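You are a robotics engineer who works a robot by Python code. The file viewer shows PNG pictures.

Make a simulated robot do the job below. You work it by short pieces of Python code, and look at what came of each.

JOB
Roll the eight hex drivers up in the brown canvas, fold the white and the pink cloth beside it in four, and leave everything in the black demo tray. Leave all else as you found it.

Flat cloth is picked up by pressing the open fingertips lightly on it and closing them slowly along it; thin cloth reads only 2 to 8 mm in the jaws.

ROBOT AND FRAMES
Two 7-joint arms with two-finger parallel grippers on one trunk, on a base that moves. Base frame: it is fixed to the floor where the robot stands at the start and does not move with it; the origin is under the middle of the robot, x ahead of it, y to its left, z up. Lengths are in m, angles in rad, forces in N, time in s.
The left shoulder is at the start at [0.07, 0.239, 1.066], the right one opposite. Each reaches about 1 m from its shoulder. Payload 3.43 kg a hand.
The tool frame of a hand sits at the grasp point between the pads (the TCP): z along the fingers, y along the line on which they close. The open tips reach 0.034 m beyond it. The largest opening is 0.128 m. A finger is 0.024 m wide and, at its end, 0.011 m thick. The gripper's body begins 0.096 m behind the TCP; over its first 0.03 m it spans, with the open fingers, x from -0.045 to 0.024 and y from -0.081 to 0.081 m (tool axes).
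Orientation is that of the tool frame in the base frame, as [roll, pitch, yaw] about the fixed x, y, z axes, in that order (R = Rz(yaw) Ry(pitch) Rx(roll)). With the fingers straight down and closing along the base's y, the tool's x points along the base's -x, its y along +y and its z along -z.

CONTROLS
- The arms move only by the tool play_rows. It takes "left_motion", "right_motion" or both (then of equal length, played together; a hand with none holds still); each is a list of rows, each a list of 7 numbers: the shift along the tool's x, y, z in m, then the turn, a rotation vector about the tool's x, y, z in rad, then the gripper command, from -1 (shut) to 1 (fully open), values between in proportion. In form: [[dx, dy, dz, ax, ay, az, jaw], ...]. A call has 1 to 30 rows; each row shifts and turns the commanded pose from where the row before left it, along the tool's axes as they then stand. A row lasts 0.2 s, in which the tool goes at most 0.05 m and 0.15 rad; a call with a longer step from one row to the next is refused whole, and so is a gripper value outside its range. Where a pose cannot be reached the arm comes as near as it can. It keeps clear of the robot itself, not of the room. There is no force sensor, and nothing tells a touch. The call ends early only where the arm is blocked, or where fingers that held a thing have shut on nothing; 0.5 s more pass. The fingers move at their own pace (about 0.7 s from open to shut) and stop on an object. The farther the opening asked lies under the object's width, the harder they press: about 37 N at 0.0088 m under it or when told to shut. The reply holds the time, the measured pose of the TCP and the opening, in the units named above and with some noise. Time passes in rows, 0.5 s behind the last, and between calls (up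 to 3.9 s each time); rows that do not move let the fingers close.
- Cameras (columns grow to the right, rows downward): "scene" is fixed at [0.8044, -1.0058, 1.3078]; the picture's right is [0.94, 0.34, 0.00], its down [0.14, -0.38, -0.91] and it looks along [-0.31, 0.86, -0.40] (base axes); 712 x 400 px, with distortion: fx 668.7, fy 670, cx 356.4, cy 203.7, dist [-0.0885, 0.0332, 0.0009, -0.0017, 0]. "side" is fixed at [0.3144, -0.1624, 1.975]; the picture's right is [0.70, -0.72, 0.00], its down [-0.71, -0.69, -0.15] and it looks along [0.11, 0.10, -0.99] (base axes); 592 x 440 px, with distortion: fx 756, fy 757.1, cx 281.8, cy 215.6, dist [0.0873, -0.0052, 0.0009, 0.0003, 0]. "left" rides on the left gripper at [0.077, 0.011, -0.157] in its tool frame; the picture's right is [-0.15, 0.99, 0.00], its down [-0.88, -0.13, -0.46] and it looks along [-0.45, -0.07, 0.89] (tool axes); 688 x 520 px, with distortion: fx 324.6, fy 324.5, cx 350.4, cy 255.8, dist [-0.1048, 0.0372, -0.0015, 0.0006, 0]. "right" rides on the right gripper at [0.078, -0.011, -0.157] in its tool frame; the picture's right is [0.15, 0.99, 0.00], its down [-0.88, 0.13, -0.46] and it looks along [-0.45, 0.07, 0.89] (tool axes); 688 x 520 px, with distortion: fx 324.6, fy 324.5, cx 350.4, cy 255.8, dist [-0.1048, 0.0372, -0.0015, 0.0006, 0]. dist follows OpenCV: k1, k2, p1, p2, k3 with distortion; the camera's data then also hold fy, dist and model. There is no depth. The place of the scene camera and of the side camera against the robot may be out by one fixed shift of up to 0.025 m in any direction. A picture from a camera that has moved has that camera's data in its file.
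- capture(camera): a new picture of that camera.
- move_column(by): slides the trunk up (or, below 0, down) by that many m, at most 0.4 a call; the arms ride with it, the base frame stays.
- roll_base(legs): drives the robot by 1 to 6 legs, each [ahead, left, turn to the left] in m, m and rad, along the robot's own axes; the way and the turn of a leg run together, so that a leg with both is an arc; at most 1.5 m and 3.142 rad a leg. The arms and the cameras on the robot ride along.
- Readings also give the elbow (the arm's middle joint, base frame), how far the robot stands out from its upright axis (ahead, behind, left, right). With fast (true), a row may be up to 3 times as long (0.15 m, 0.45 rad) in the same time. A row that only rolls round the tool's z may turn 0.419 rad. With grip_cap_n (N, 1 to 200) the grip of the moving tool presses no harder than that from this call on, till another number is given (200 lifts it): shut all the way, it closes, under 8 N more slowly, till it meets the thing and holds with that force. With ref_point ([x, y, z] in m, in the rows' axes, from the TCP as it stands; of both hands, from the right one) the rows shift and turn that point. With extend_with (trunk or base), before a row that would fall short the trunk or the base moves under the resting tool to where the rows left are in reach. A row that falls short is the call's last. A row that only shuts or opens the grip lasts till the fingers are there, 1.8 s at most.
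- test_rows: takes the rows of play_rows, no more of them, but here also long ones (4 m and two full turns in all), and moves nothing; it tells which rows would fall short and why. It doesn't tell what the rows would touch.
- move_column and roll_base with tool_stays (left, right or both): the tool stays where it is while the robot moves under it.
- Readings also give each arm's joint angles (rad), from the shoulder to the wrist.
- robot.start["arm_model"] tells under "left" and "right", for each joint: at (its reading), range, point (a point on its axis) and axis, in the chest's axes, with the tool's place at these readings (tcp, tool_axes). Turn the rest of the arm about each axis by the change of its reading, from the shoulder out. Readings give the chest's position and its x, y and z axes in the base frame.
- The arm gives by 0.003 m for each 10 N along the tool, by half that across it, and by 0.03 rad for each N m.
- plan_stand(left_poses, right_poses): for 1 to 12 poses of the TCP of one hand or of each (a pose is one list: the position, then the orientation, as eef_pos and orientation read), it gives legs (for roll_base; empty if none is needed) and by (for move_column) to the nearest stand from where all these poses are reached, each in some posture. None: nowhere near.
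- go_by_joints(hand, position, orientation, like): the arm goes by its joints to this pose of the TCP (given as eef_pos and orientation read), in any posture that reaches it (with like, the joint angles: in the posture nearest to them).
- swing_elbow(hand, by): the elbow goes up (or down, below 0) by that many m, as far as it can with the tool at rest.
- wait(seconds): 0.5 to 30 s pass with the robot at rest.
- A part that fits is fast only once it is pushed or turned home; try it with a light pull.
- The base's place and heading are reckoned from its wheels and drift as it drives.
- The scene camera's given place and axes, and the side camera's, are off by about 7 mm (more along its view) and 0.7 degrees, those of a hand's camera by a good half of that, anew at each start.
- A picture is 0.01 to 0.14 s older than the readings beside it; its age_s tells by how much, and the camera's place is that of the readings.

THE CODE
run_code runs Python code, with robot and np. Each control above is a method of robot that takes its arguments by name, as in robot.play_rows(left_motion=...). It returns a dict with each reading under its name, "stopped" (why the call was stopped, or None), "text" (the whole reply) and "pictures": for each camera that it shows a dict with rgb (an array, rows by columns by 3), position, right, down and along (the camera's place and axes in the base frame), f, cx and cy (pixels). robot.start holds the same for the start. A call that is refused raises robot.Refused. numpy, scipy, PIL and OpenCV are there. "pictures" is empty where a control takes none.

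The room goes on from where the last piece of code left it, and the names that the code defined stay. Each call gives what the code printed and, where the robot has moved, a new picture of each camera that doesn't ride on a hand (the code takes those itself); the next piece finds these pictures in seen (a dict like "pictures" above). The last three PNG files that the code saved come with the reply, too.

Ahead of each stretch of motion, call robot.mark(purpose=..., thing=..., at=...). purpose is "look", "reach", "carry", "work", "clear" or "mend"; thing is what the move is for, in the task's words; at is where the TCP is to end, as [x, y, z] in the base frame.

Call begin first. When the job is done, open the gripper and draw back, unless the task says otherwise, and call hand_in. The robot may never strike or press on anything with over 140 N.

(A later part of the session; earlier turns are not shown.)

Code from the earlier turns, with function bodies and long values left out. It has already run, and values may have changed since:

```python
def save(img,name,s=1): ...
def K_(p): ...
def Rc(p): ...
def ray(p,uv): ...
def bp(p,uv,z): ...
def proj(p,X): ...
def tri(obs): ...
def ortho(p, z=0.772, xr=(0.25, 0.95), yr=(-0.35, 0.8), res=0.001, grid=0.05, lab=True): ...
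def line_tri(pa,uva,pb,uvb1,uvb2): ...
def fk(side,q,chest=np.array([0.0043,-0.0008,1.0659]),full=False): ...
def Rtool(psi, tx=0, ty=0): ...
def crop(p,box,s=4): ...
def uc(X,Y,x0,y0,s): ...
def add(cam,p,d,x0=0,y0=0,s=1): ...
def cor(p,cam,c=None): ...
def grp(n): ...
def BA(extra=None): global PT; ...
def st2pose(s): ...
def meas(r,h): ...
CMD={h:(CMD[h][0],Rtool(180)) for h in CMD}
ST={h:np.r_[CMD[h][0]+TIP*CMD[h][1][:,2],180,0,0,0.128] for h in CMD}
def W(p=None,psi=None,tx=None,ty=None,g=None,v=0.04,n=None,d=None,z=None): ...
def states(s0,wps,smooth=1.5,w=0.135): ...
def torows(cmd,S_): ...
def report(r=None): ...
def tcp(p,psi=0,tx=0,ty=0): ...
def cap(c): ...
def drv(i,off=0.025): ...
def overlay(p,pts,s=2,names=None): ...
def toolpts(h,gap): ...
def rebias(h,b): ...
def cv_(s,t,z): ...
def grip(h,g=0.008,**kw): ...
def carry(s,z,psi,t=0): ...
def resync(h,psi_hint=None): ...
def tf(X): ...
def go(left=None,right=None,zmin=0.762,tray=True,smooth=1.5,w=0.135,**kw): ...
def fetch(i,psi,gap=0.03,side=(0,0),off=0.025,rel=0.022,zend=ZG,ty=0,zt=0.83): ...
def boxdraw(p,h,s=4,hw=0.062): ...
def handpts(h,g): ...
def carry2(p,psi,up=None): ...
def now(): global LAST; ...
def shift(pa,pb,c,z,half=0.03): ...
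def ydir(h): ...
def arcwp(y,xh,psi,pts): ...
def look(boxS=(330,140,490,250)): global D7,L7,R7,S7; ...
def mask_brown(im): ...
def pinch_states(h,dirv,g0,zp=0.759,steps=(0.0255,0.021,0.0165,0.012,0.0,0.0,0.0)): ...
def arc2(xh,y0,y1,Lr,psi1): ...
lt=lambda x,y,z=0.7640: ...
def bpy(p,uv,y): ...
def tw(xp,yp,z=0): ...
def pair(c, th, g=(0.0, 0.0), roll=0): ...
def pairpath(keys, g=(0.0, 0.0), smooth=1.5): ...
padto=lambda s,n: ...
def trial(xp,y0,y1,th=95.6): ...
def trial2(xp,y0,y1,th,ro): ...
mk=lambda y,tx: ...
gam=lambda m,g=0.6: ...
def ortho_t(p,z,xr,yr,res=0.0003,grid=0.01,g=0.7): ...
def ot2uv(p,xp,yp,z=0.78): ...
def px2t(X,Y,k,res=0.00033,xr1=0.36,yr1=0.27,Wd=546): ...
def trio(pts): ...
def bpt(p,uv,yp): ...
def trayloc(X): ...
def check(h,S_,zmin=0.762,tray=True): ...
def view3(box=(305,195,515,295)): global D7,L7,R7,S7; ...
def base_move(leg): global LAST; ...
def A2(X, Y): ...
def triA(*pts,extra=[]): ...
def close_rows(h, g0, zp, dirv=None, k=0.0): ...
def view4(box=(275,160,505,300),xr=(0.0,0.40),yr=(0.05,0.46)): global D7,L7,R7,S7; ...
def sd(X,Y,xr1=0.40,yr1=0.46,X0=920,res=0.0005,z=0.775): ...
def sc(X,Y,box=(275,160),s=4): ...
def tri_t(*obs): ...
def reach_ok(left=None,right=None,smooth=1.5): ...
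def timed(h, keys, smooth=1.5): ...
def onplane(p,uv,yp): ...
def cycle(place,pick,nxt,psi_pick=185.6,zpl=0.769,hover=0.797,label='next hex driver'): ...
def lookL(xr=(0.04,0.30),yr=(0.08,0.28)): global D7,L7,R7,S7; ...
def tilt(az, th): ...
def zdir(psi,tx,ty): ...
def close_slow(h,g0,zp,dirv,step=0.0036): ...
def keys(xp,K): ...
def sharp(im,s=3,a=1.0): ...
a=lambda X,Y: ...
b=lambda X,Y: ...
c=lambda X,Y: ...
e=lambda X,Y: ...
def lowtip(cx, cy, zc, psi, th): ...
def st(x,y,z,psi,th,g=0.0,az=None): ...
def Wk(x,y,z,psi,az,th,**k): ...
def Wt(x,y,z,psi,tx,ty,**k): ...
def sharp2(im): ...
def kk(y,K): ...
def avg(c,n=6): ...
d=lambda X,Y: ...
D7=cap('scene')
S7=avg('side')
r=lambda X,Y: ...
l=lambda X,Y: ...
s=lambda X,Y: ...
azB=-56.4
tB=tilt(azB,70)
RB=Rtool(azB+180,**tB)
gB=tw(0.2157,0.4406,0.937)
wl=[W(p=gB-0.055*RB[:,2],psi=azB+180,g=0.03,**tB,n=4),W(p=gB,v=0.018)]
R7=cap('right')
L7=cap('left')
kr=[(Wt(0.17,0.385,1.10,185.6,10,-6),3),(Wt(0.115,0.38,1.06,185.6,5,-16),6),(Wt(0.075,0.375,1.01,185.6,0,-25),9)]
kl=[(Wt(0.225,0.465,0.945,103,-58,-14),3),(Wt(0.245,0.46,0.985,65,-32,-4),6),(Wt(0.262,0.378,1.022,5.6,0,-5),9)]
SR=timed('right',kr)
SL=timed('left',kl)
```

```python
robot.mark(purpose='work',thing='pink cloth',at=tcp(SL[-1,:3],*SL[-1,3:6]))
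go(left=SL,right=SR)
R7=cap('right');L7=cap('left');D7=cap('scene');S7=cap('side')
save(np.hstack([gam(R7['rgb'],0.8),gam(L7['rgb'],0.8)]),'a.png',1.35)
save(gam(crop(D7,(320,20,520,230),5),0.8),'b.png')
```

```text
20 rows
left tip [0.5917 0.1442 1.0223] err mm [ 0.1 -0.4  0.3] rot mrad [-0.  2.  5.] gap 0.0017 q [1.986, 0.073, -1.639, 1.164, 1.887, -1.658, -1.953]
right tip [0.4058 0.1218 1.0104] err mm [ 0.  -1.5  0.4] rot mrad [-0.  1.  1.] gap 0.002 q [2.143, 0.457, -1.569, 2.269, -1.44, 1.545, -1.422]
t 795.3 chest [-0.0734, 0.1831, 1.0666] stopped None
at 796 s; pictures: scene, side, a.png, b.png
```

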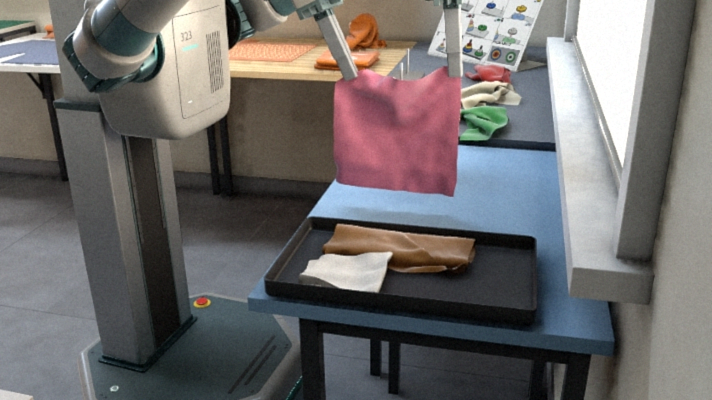

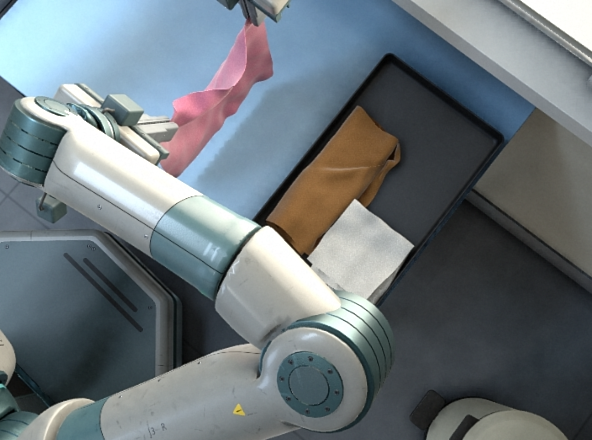

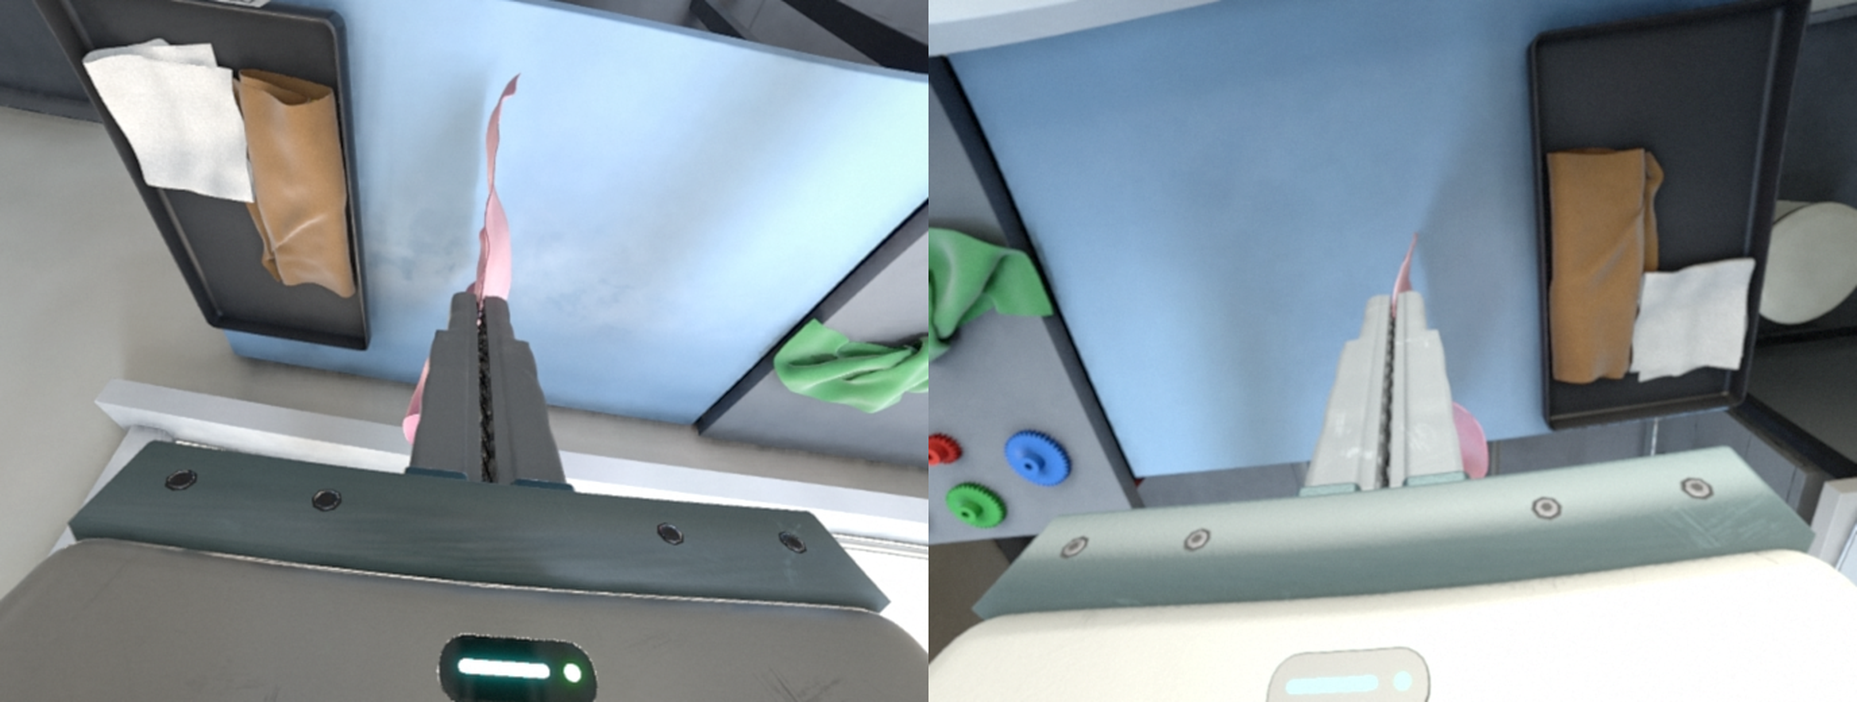

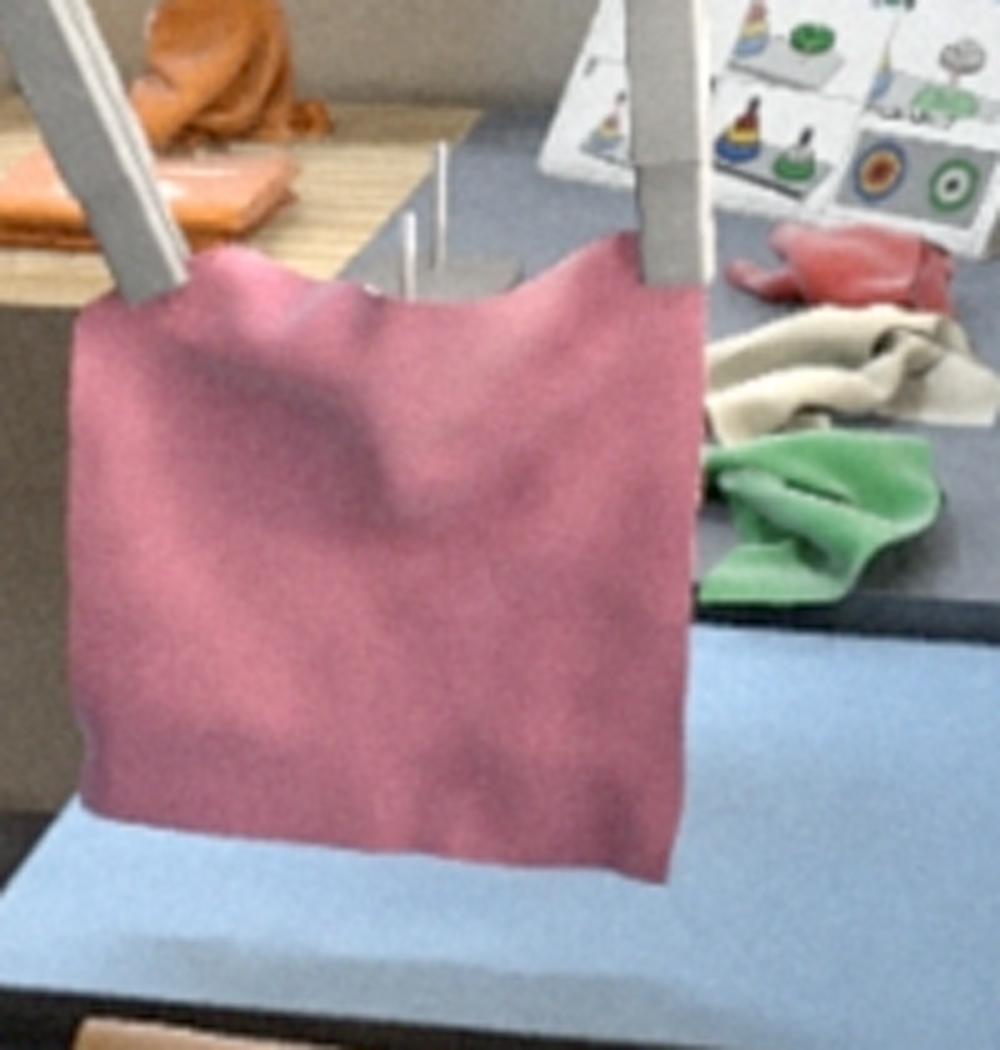

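```python
d=lambda X,Y:(D7,uc(X,Y,320,20,5))
print('C (near)',tri_t(A2(520,73),d(82,805)))
print('D (far)',tri_t(A2(1417,232),d(668,885)),tri_t(A2(1417,232),d(668,885),(S7,(272,76))))
for nm,uv in (('A side top',(75,315)),('hump',(230,243)),('B top edge',(632,232)),('B side',(707,290))):
    o,v=ray(*d(*uv)) if False else (None,None)
def onplane(c,uv,y):
    a_=tf(bp(c,uv,0.5)); b_=tf(bp(c,uv,1.1)); t=(y-a_[1])/(b_[1]-a_[1]); return (a_+t*(b_-a_)).round(4)
for nm,uv in (('A side top',(75,315)),('hump',(230,243)),('sag',(440,302)),('B top edge',(632,232)),('B side',(707,290)),('R tip',(160,297)),('L tip',(680,285))):
    print(nm,onplane(*d(*uv),0.375))
save(np.hstack([sharp(gam(crop(D7,(325,50,395,110),10),0.8),10),sharp(crop(S7,(150,10,300,130),5),5)]),'a.png')
```

```text
C (near) (array([0.0351, 0.3798, 0.8025]), [(np.float64(0.1), np.float64(0.5)), (np.float64(-0.2), np.float64(0.1))])
D (far) (array([0.2683, 0.3629, 0.7962]), [(np.float64(0.0), np.float64(0.1)), (np.float64(0.0), np.float64(0.0))]) (array([0.2682, 0.3621, 0.7961]), [(np.float64(0.7), np.float64(0.1)), (np.float64(-0.1), np.float64(0.2)), (np.float64(-0.4), np.float64(-0.6))])
A side top [0.0389 0.375  0.9999]
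hump [0.098  0.375  1.0292]
sag [0.1755 0.375  1.011 ]
B top edge [0.2437 0.375  1.0393]
B side [0.271  0.375  1.0199]
R tip [0.0715 0.375  1.0081]
L tip [0.2614 0.375  1.0212]
at 796 s; pictures: a.png
```

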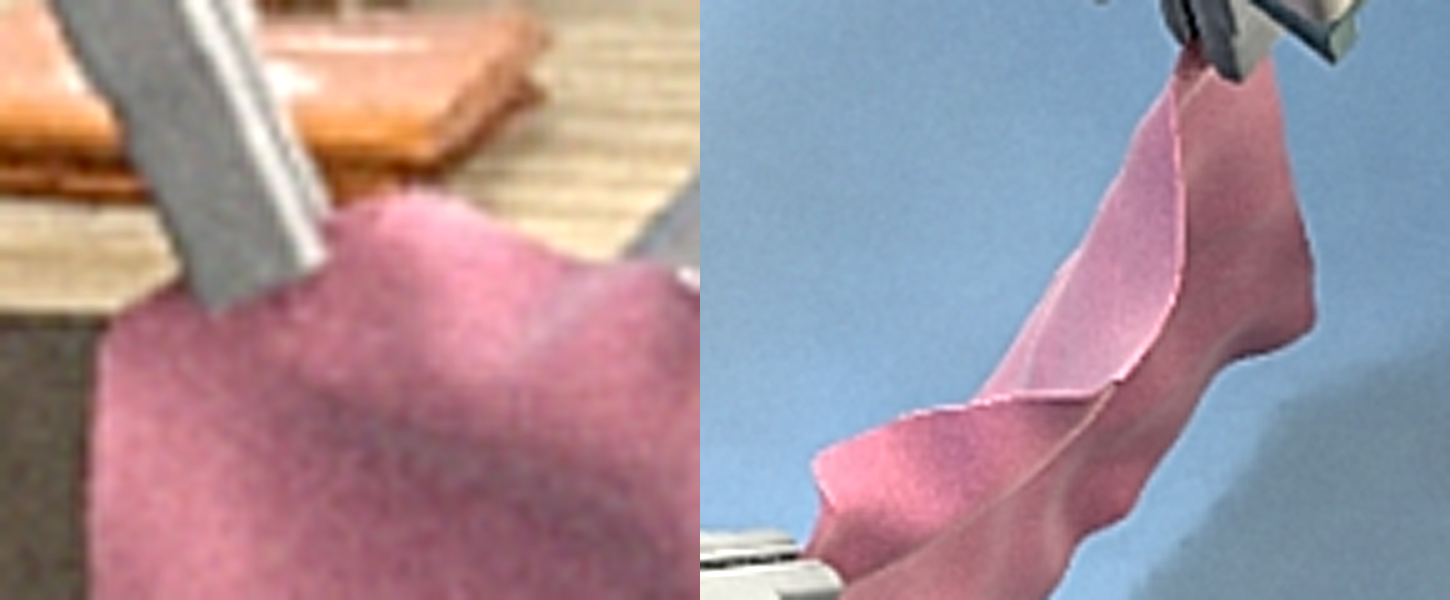

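```python
KZ=[(0.380,0.988,2),(0.414,0.972,2.5),(0.456,0.932,3),(0.497,0.885,3)]
kl=[(Wt(0.275,y,z,5.6,0,-5),n) for y,z,n in KZ]
kr=[(Wt(0.081,y-0.004,z-0.018,185.6,0,-25),n) for y,z,n in KZ]
SR=timed('right',kr); SL=timed('left',kl)
kl2=[(Wt(0.275,0.46,0.84,5.6,14,-5),3),(Wt(0.275,0.405,0.776,5.6,28,-5),4)]
kr2=[(Wt(0.081,0.465,0.83,185.6,14,-22),3),(Wt(0.081,0.422,0.778,185.6,28,-18),4)]
SR2=states(SR[-1],[dict(k,n=n,v=10.) for k,n in kr2],1.5,10.); SL2=states(SL[-1],[dict(k,n=n,v=10.) for k,n in kl2],1.5,10.)
ok=reach_ok(left=np.vstack([SL,SL2]),right=np.vstack([SR,SR2])); print(ok,check('right',np.vstack([SR,SR2])),check('left',np.vstack([SL,SL2])))
if ok:
    robot.mark(purpose='work',thing='pink cloth',at=tcp(SL[-1,:3],*SL[-1,3:6]))
    go(left=SL,right=SR)
R7=cap('right');L7=cap('left');D7=cap('scene');S7=cap('side')
save(np.hstack([gam(R7['rgb'],1.0),gam(L7['rgb'],1.0)]),'a.png',1.35)
save(gam(crop(D7,(320,90,520,230),5),0.8),'b.png')
save(np.hstack([ortho_t(p,0.762,(0.01,0.33),(0.32,0.56),0.0004,0.02,1.1) for p in(S7,R7,L7)]),'c.png')
```

```text
True [] []
12 rows
left tip [0.5926 0.2637 0.8856] err mm [-0.4 -0.7  0.6] rot mrad [3. 0. 0.] gap 0.0017 q [1.836, 0.367, -1.744, 1.518, 1.737, -1.473, -1.922]
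right tip [0.4009 0.2409 0.8677] err mm [ 0.7 -0.5  0.7] rot mrad [-1.  1.  1.] gap 0.002 q [1.929, 0.098, -1.749, 2.194, -1.745, 1.471, -1.121]
t 799.6 chest [-0.0733, 0.1842, 1.067] stopped None
at 800 s; pictures: scene, side, a.png, b.png, c.png
```

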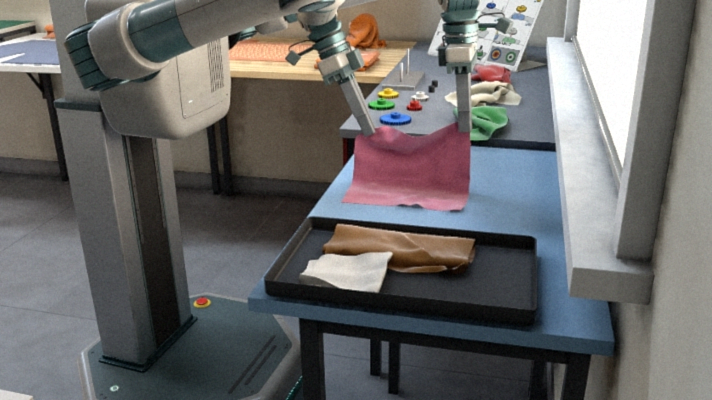

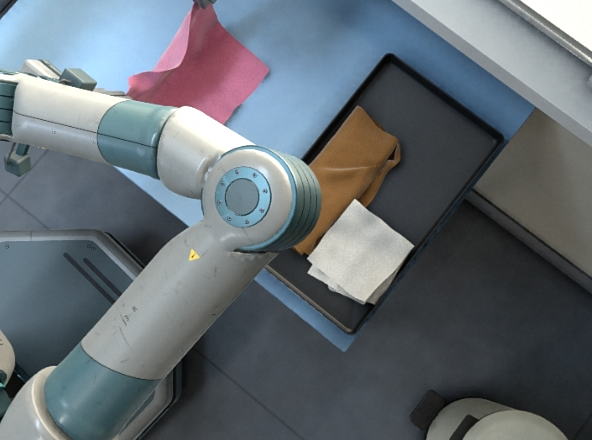

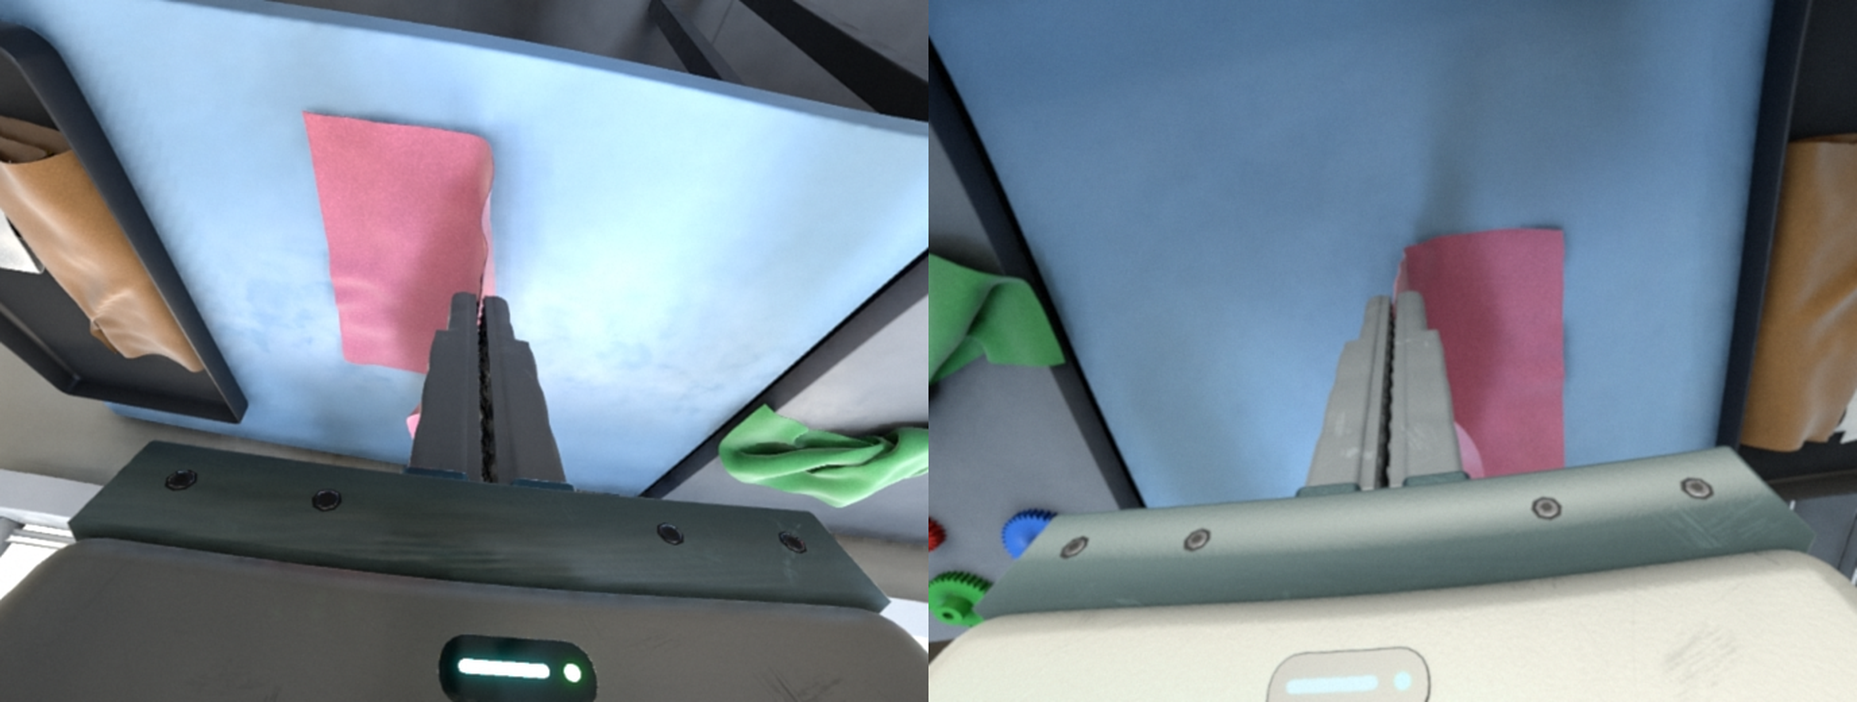

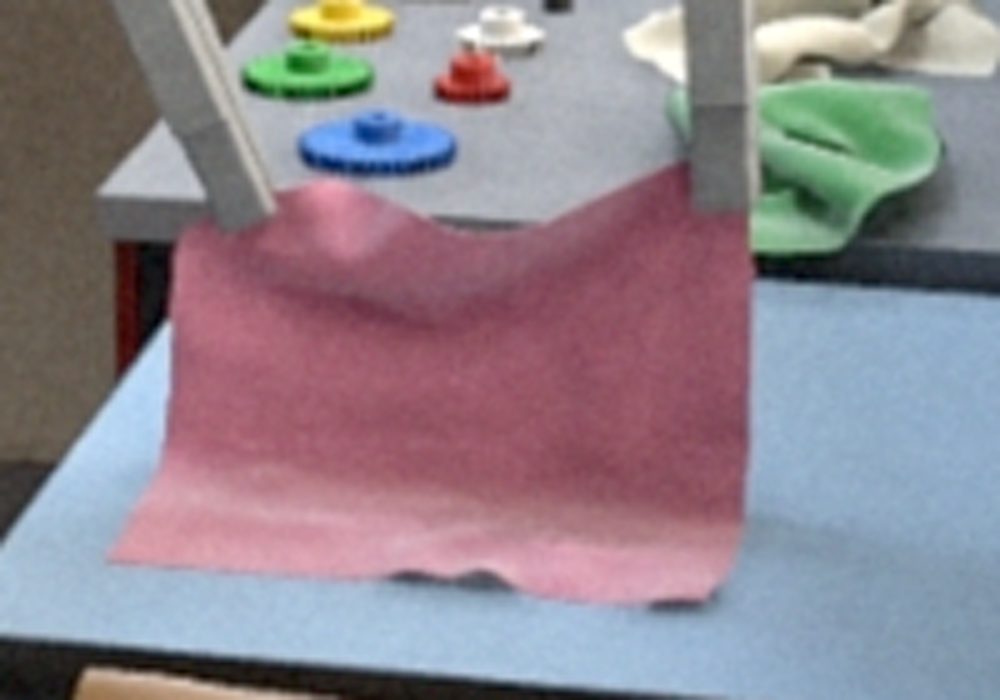

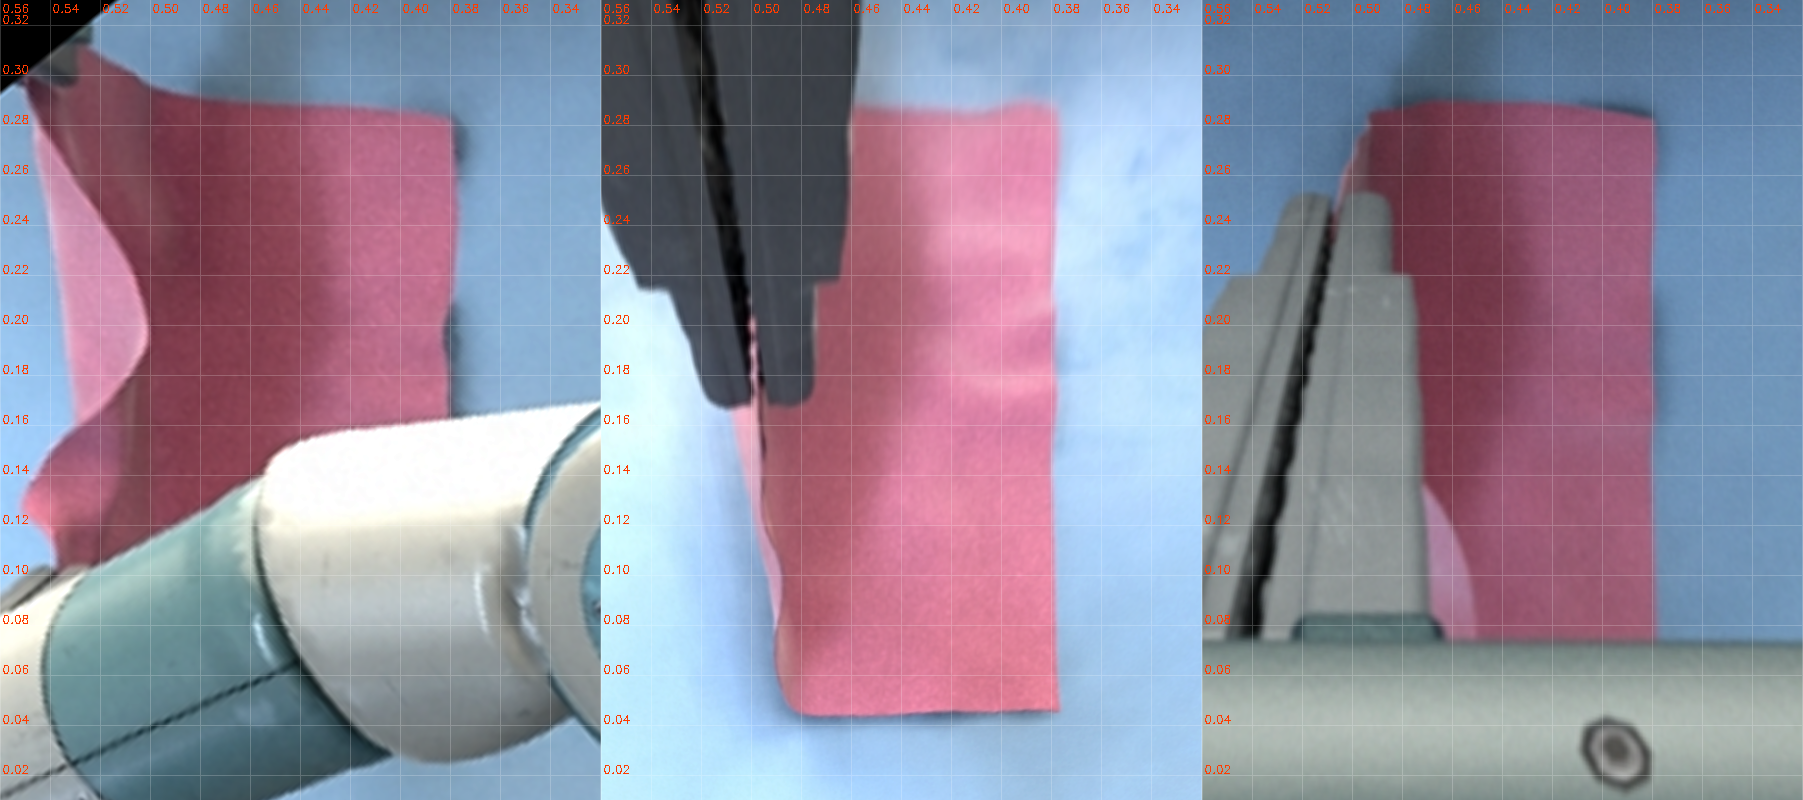

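```python
kl=[(Wt(0.277,0.462,0.856,5.6,8,-5),2.5),(Wt(0.278,0.424,0.818,5.6,18,-5),2.5),(Wt(0.278,0.400,0.790,5.6,26,-5),2),(Wt(0.278,0.397,0.774,5.6,28,-5),1.5)]
kr=[(Wt(0.080,0.465,0.842,185.6,8,-24),2.5),(Wt(0.079,0.435,0.812,185.6,18,-22),2.5),(Wt(0.079,0.415,0.790,185.6,26,-20),2),(Wt(0.079,0.412,0.7765,185.6,28,-20),1.5)]
SR=timed('right',kr); SL=timed('left',kl)
ok=reach_ok(left=SL,right=SR); print(ok,check('right',SR),check('left',SL))
if ok:
    robot.mark(purpose='work',thing='pink cloth',at=tcp(SL[-1,:3],*SL[-1,3:6]))
    go(left=SL,right=SR)
R7=cap('right');L7=cap('left');D7=cap('scene');S7=cap('side')
save(np.hstack([gam(R7['rgb'],1.0),gam(L7['rgb'],0.8)]),'a.png',1.35)
save(gam(crop(D7,(320,140,500,230),7),0.8),'b.png')
save(np.hstack([ortho_t(p,0.763,(0.01,0.33),(0.32,0.56),0.0004,0.02,1.0) for p in(S7,R7,L7)]),'c.png')
```

```text
True [] []
10 rows
left tip [0.6053 0.1654 0.7742] err mm [-0.5  0.3  0.2] rot mrad [ 1. -4.  2.] gap 0.0017 q [1.688, -0.188, -1.979, 1.002, 1.614, -1.681, -1.904]
right tip [0.4064 0.16   0.7773] err mm [ 0.2 -0.6  0.7] rot mrad [ 3.  4. -1.] gap 0.002 q [1.604, 0.668, -1.841, 2.431, -2.26, 1.021, -1.262]
t 803.0 chest [-0.0733, 0.1821, 1.0655] stopped None
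at 803 s; pictures: scene, side, a.png, b.png, c.png
```

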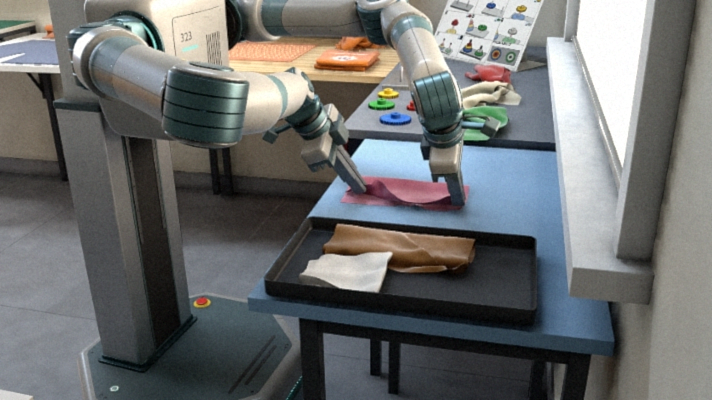

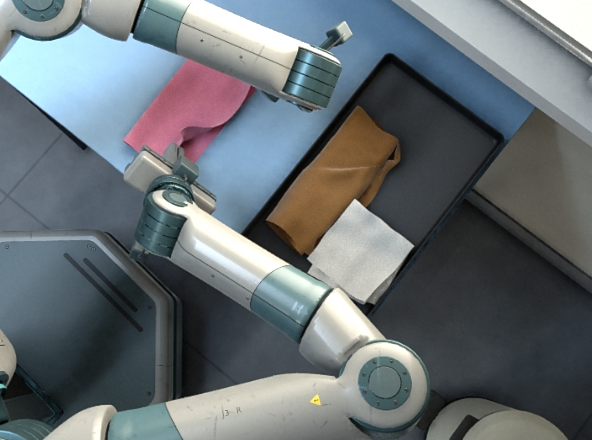

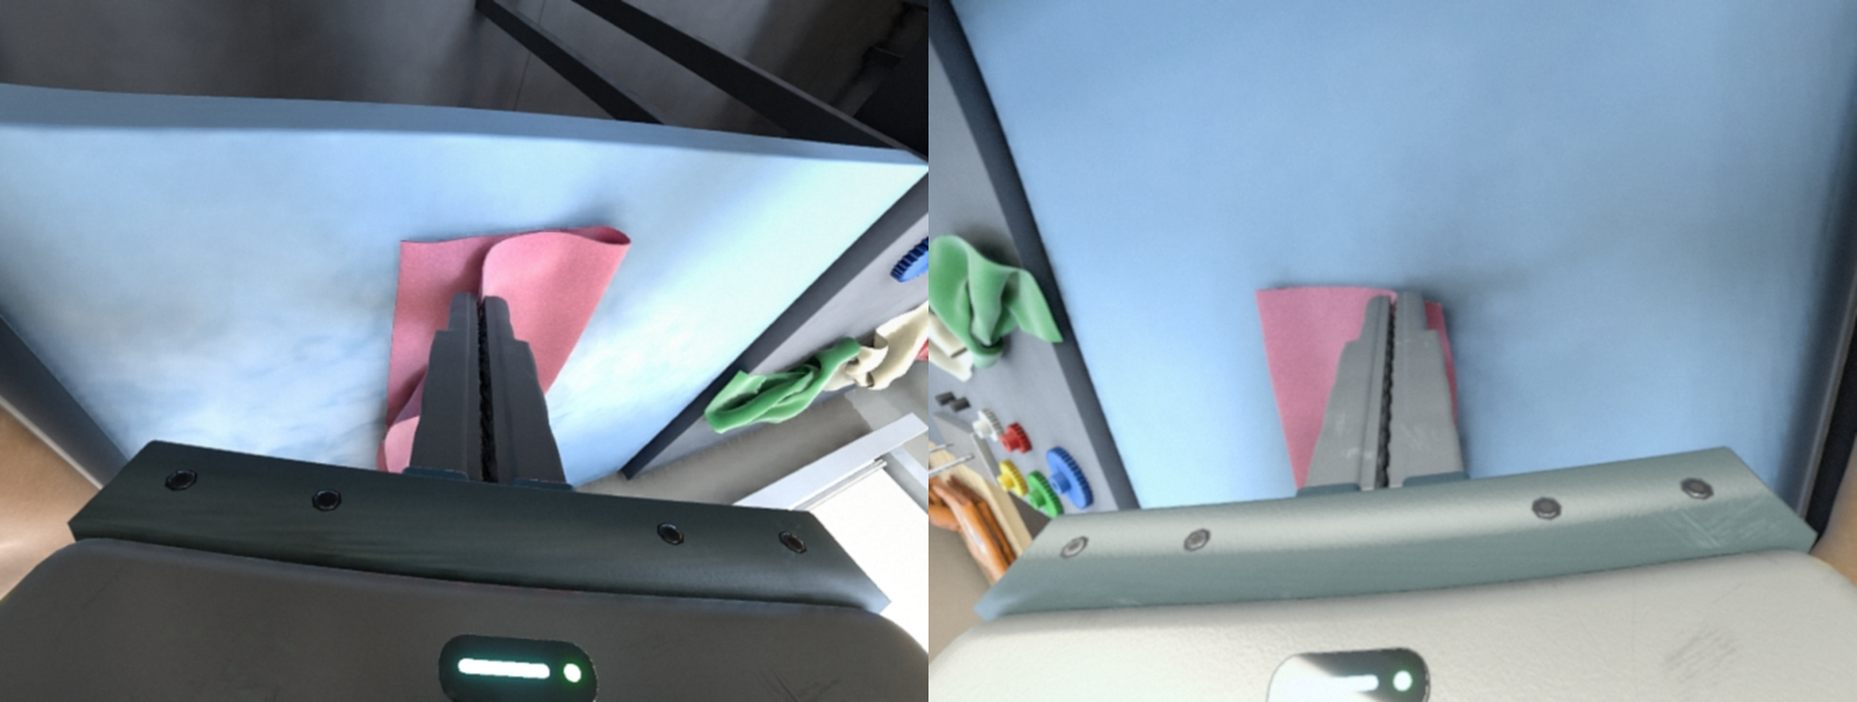

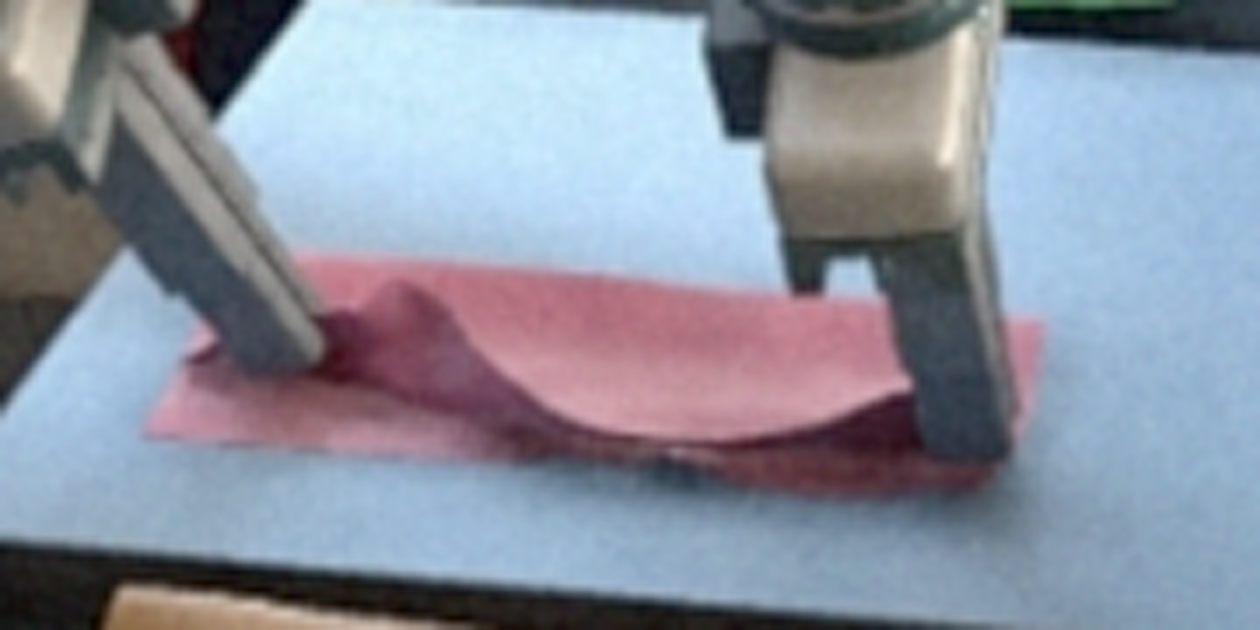

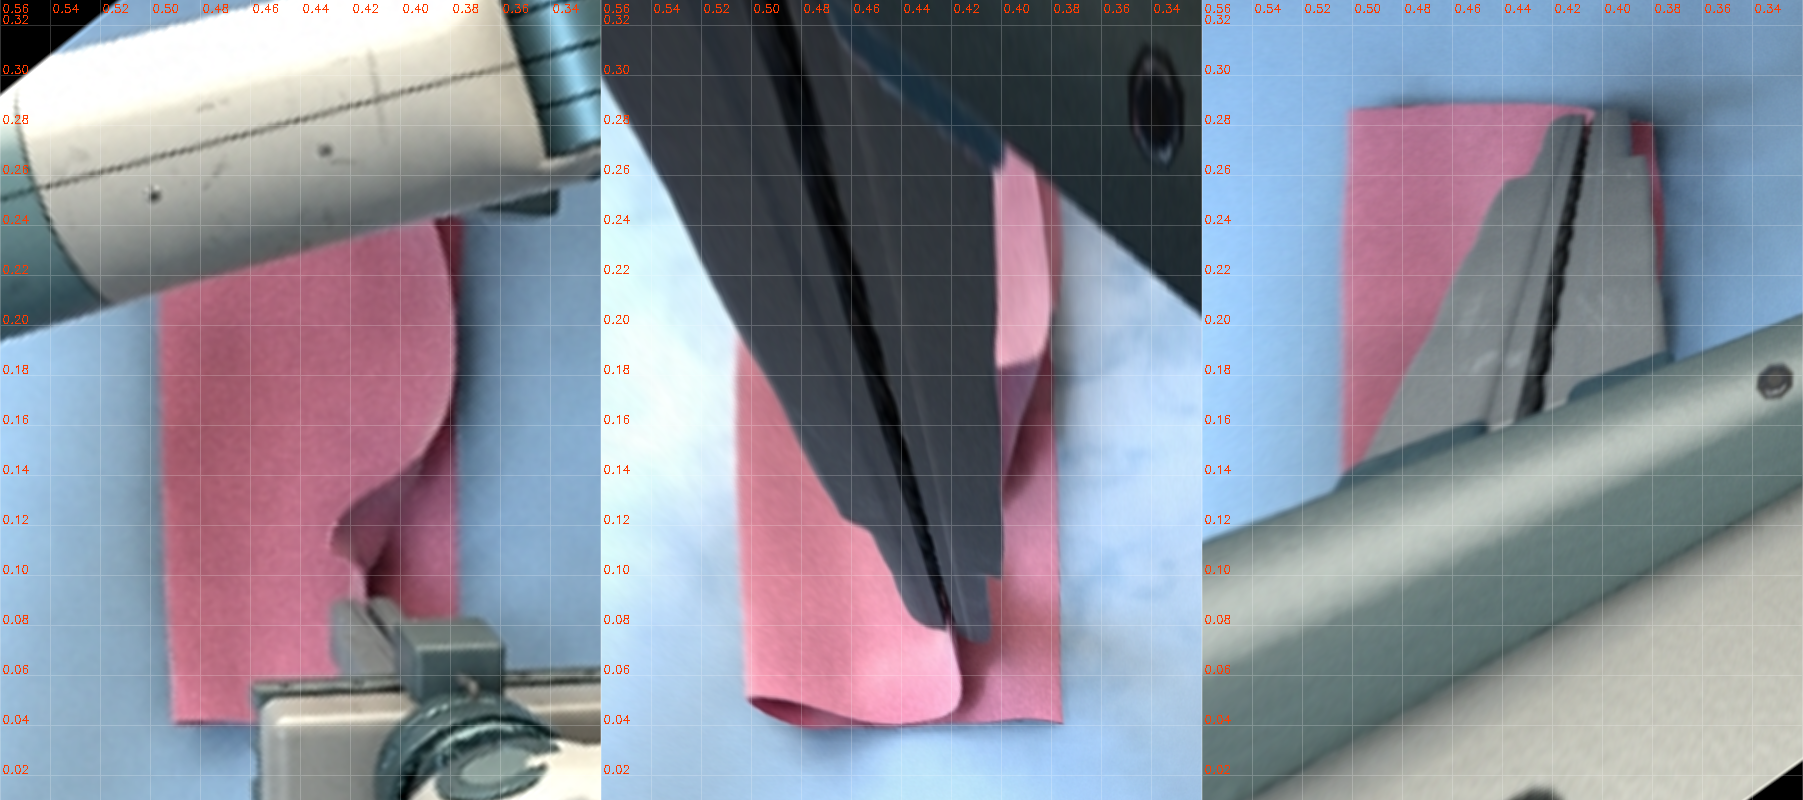

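```python
kr=[(Wt(0.077,0.409,0.769,143,0,0),7),(Wt(0.061,0.393,0.768,143,0,0,g=0.045),4),(Wt(0.061,0.393,0.80,135,0,0,g=0.05),2)]
kl=[(W(),6.5),(Wt(0.278,0.3965,0.777,5.6,28,-5,g=0.02),1.5),(W(),0.5),(Wt(0.28,0.372,0.783,5.6,25,-5),2),(Wt(0.28,0.37,0.82,5.6,18,-5,g=0.03),2.5)]
SR=timed('right',kr); SL=timed('left',kl)
ok=reach_ok(left=SL,right=SR); print(ok,check('right',SR),check('left',SL),np.linalg.norm(np.array(torows(CMD['right'],SR))[:,3:6],axis=1).max())
# next stretch, tested ahead
kr2=[(Wt(0.13,0.42,0.83,112,0,0,g=0.07),3.5),(Wt(0.164,0.436,0.81,95.6,0,0),3)]
kl2=[(Wt(0.30,0.50,0.90,15,5,-8,g=0.06),3.5),(Wt(0.22,0.66,0.95,40,0,0,g=0.10),4.5)]
SR2=states(SR[-1],[dict(k,n=n,v=10.) for k,n in kr2],1.5,10.); SL2=states(SL[-1],[dict(k,n=n,v=10.) for k,n in kl2],1.5,10.)
print(reach_ok(left=np.vstack([SL,SL2]),right=np.vstack([SR,SR2])))
if ok:
    robot.mark(purpose='clear',thing='pink cloth',at=tcp(SR[-1,:3],*SR[-1,3:6]))
    go(left=SL,right=SR)
R7=cap('right');L7=cap('left');D7=cap('scene');S7=cap('side')
save(np.hstack([gam(R7['rgb'],1.0),gam(L7['rgb'],0.8)]),'a.png',1.35)
save(gam(crop(D7,(320,140,500,230),7),0.8),'b.png')
save(np.hstack([ortho_t(p,0.763,(0.01,0.33),(0.32,0.56),0.0004,0.02,1.0) for p in(S7,R7,L7)]),'c.png')
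```

```text
True [] [] 0.13145738441452803
True
15 rows
left tip [0.6099 0.1388 0.8208] err mm [-0.4  0.3  0.8] rot mrad [ 5.  1. -1.] gap 0.0287 q [1.751, -0.134, -1.876, 1.042, 1.674, -1.63, -1.922]
right tip [0.3902 0.1402 0.8008] err mm [0.  0.1 0.8] rot mrad [ 6.  1. -2.] gap 0.0495 q [1.763, 0.408, -1.775, 2.124, -1.491, 1.365, -0.656]
t 806.5 chest [-0.073, 0.1828, 1.0663] stopped None
at 807 s; pictures: scene, side, a.png, b.png, c.png
```

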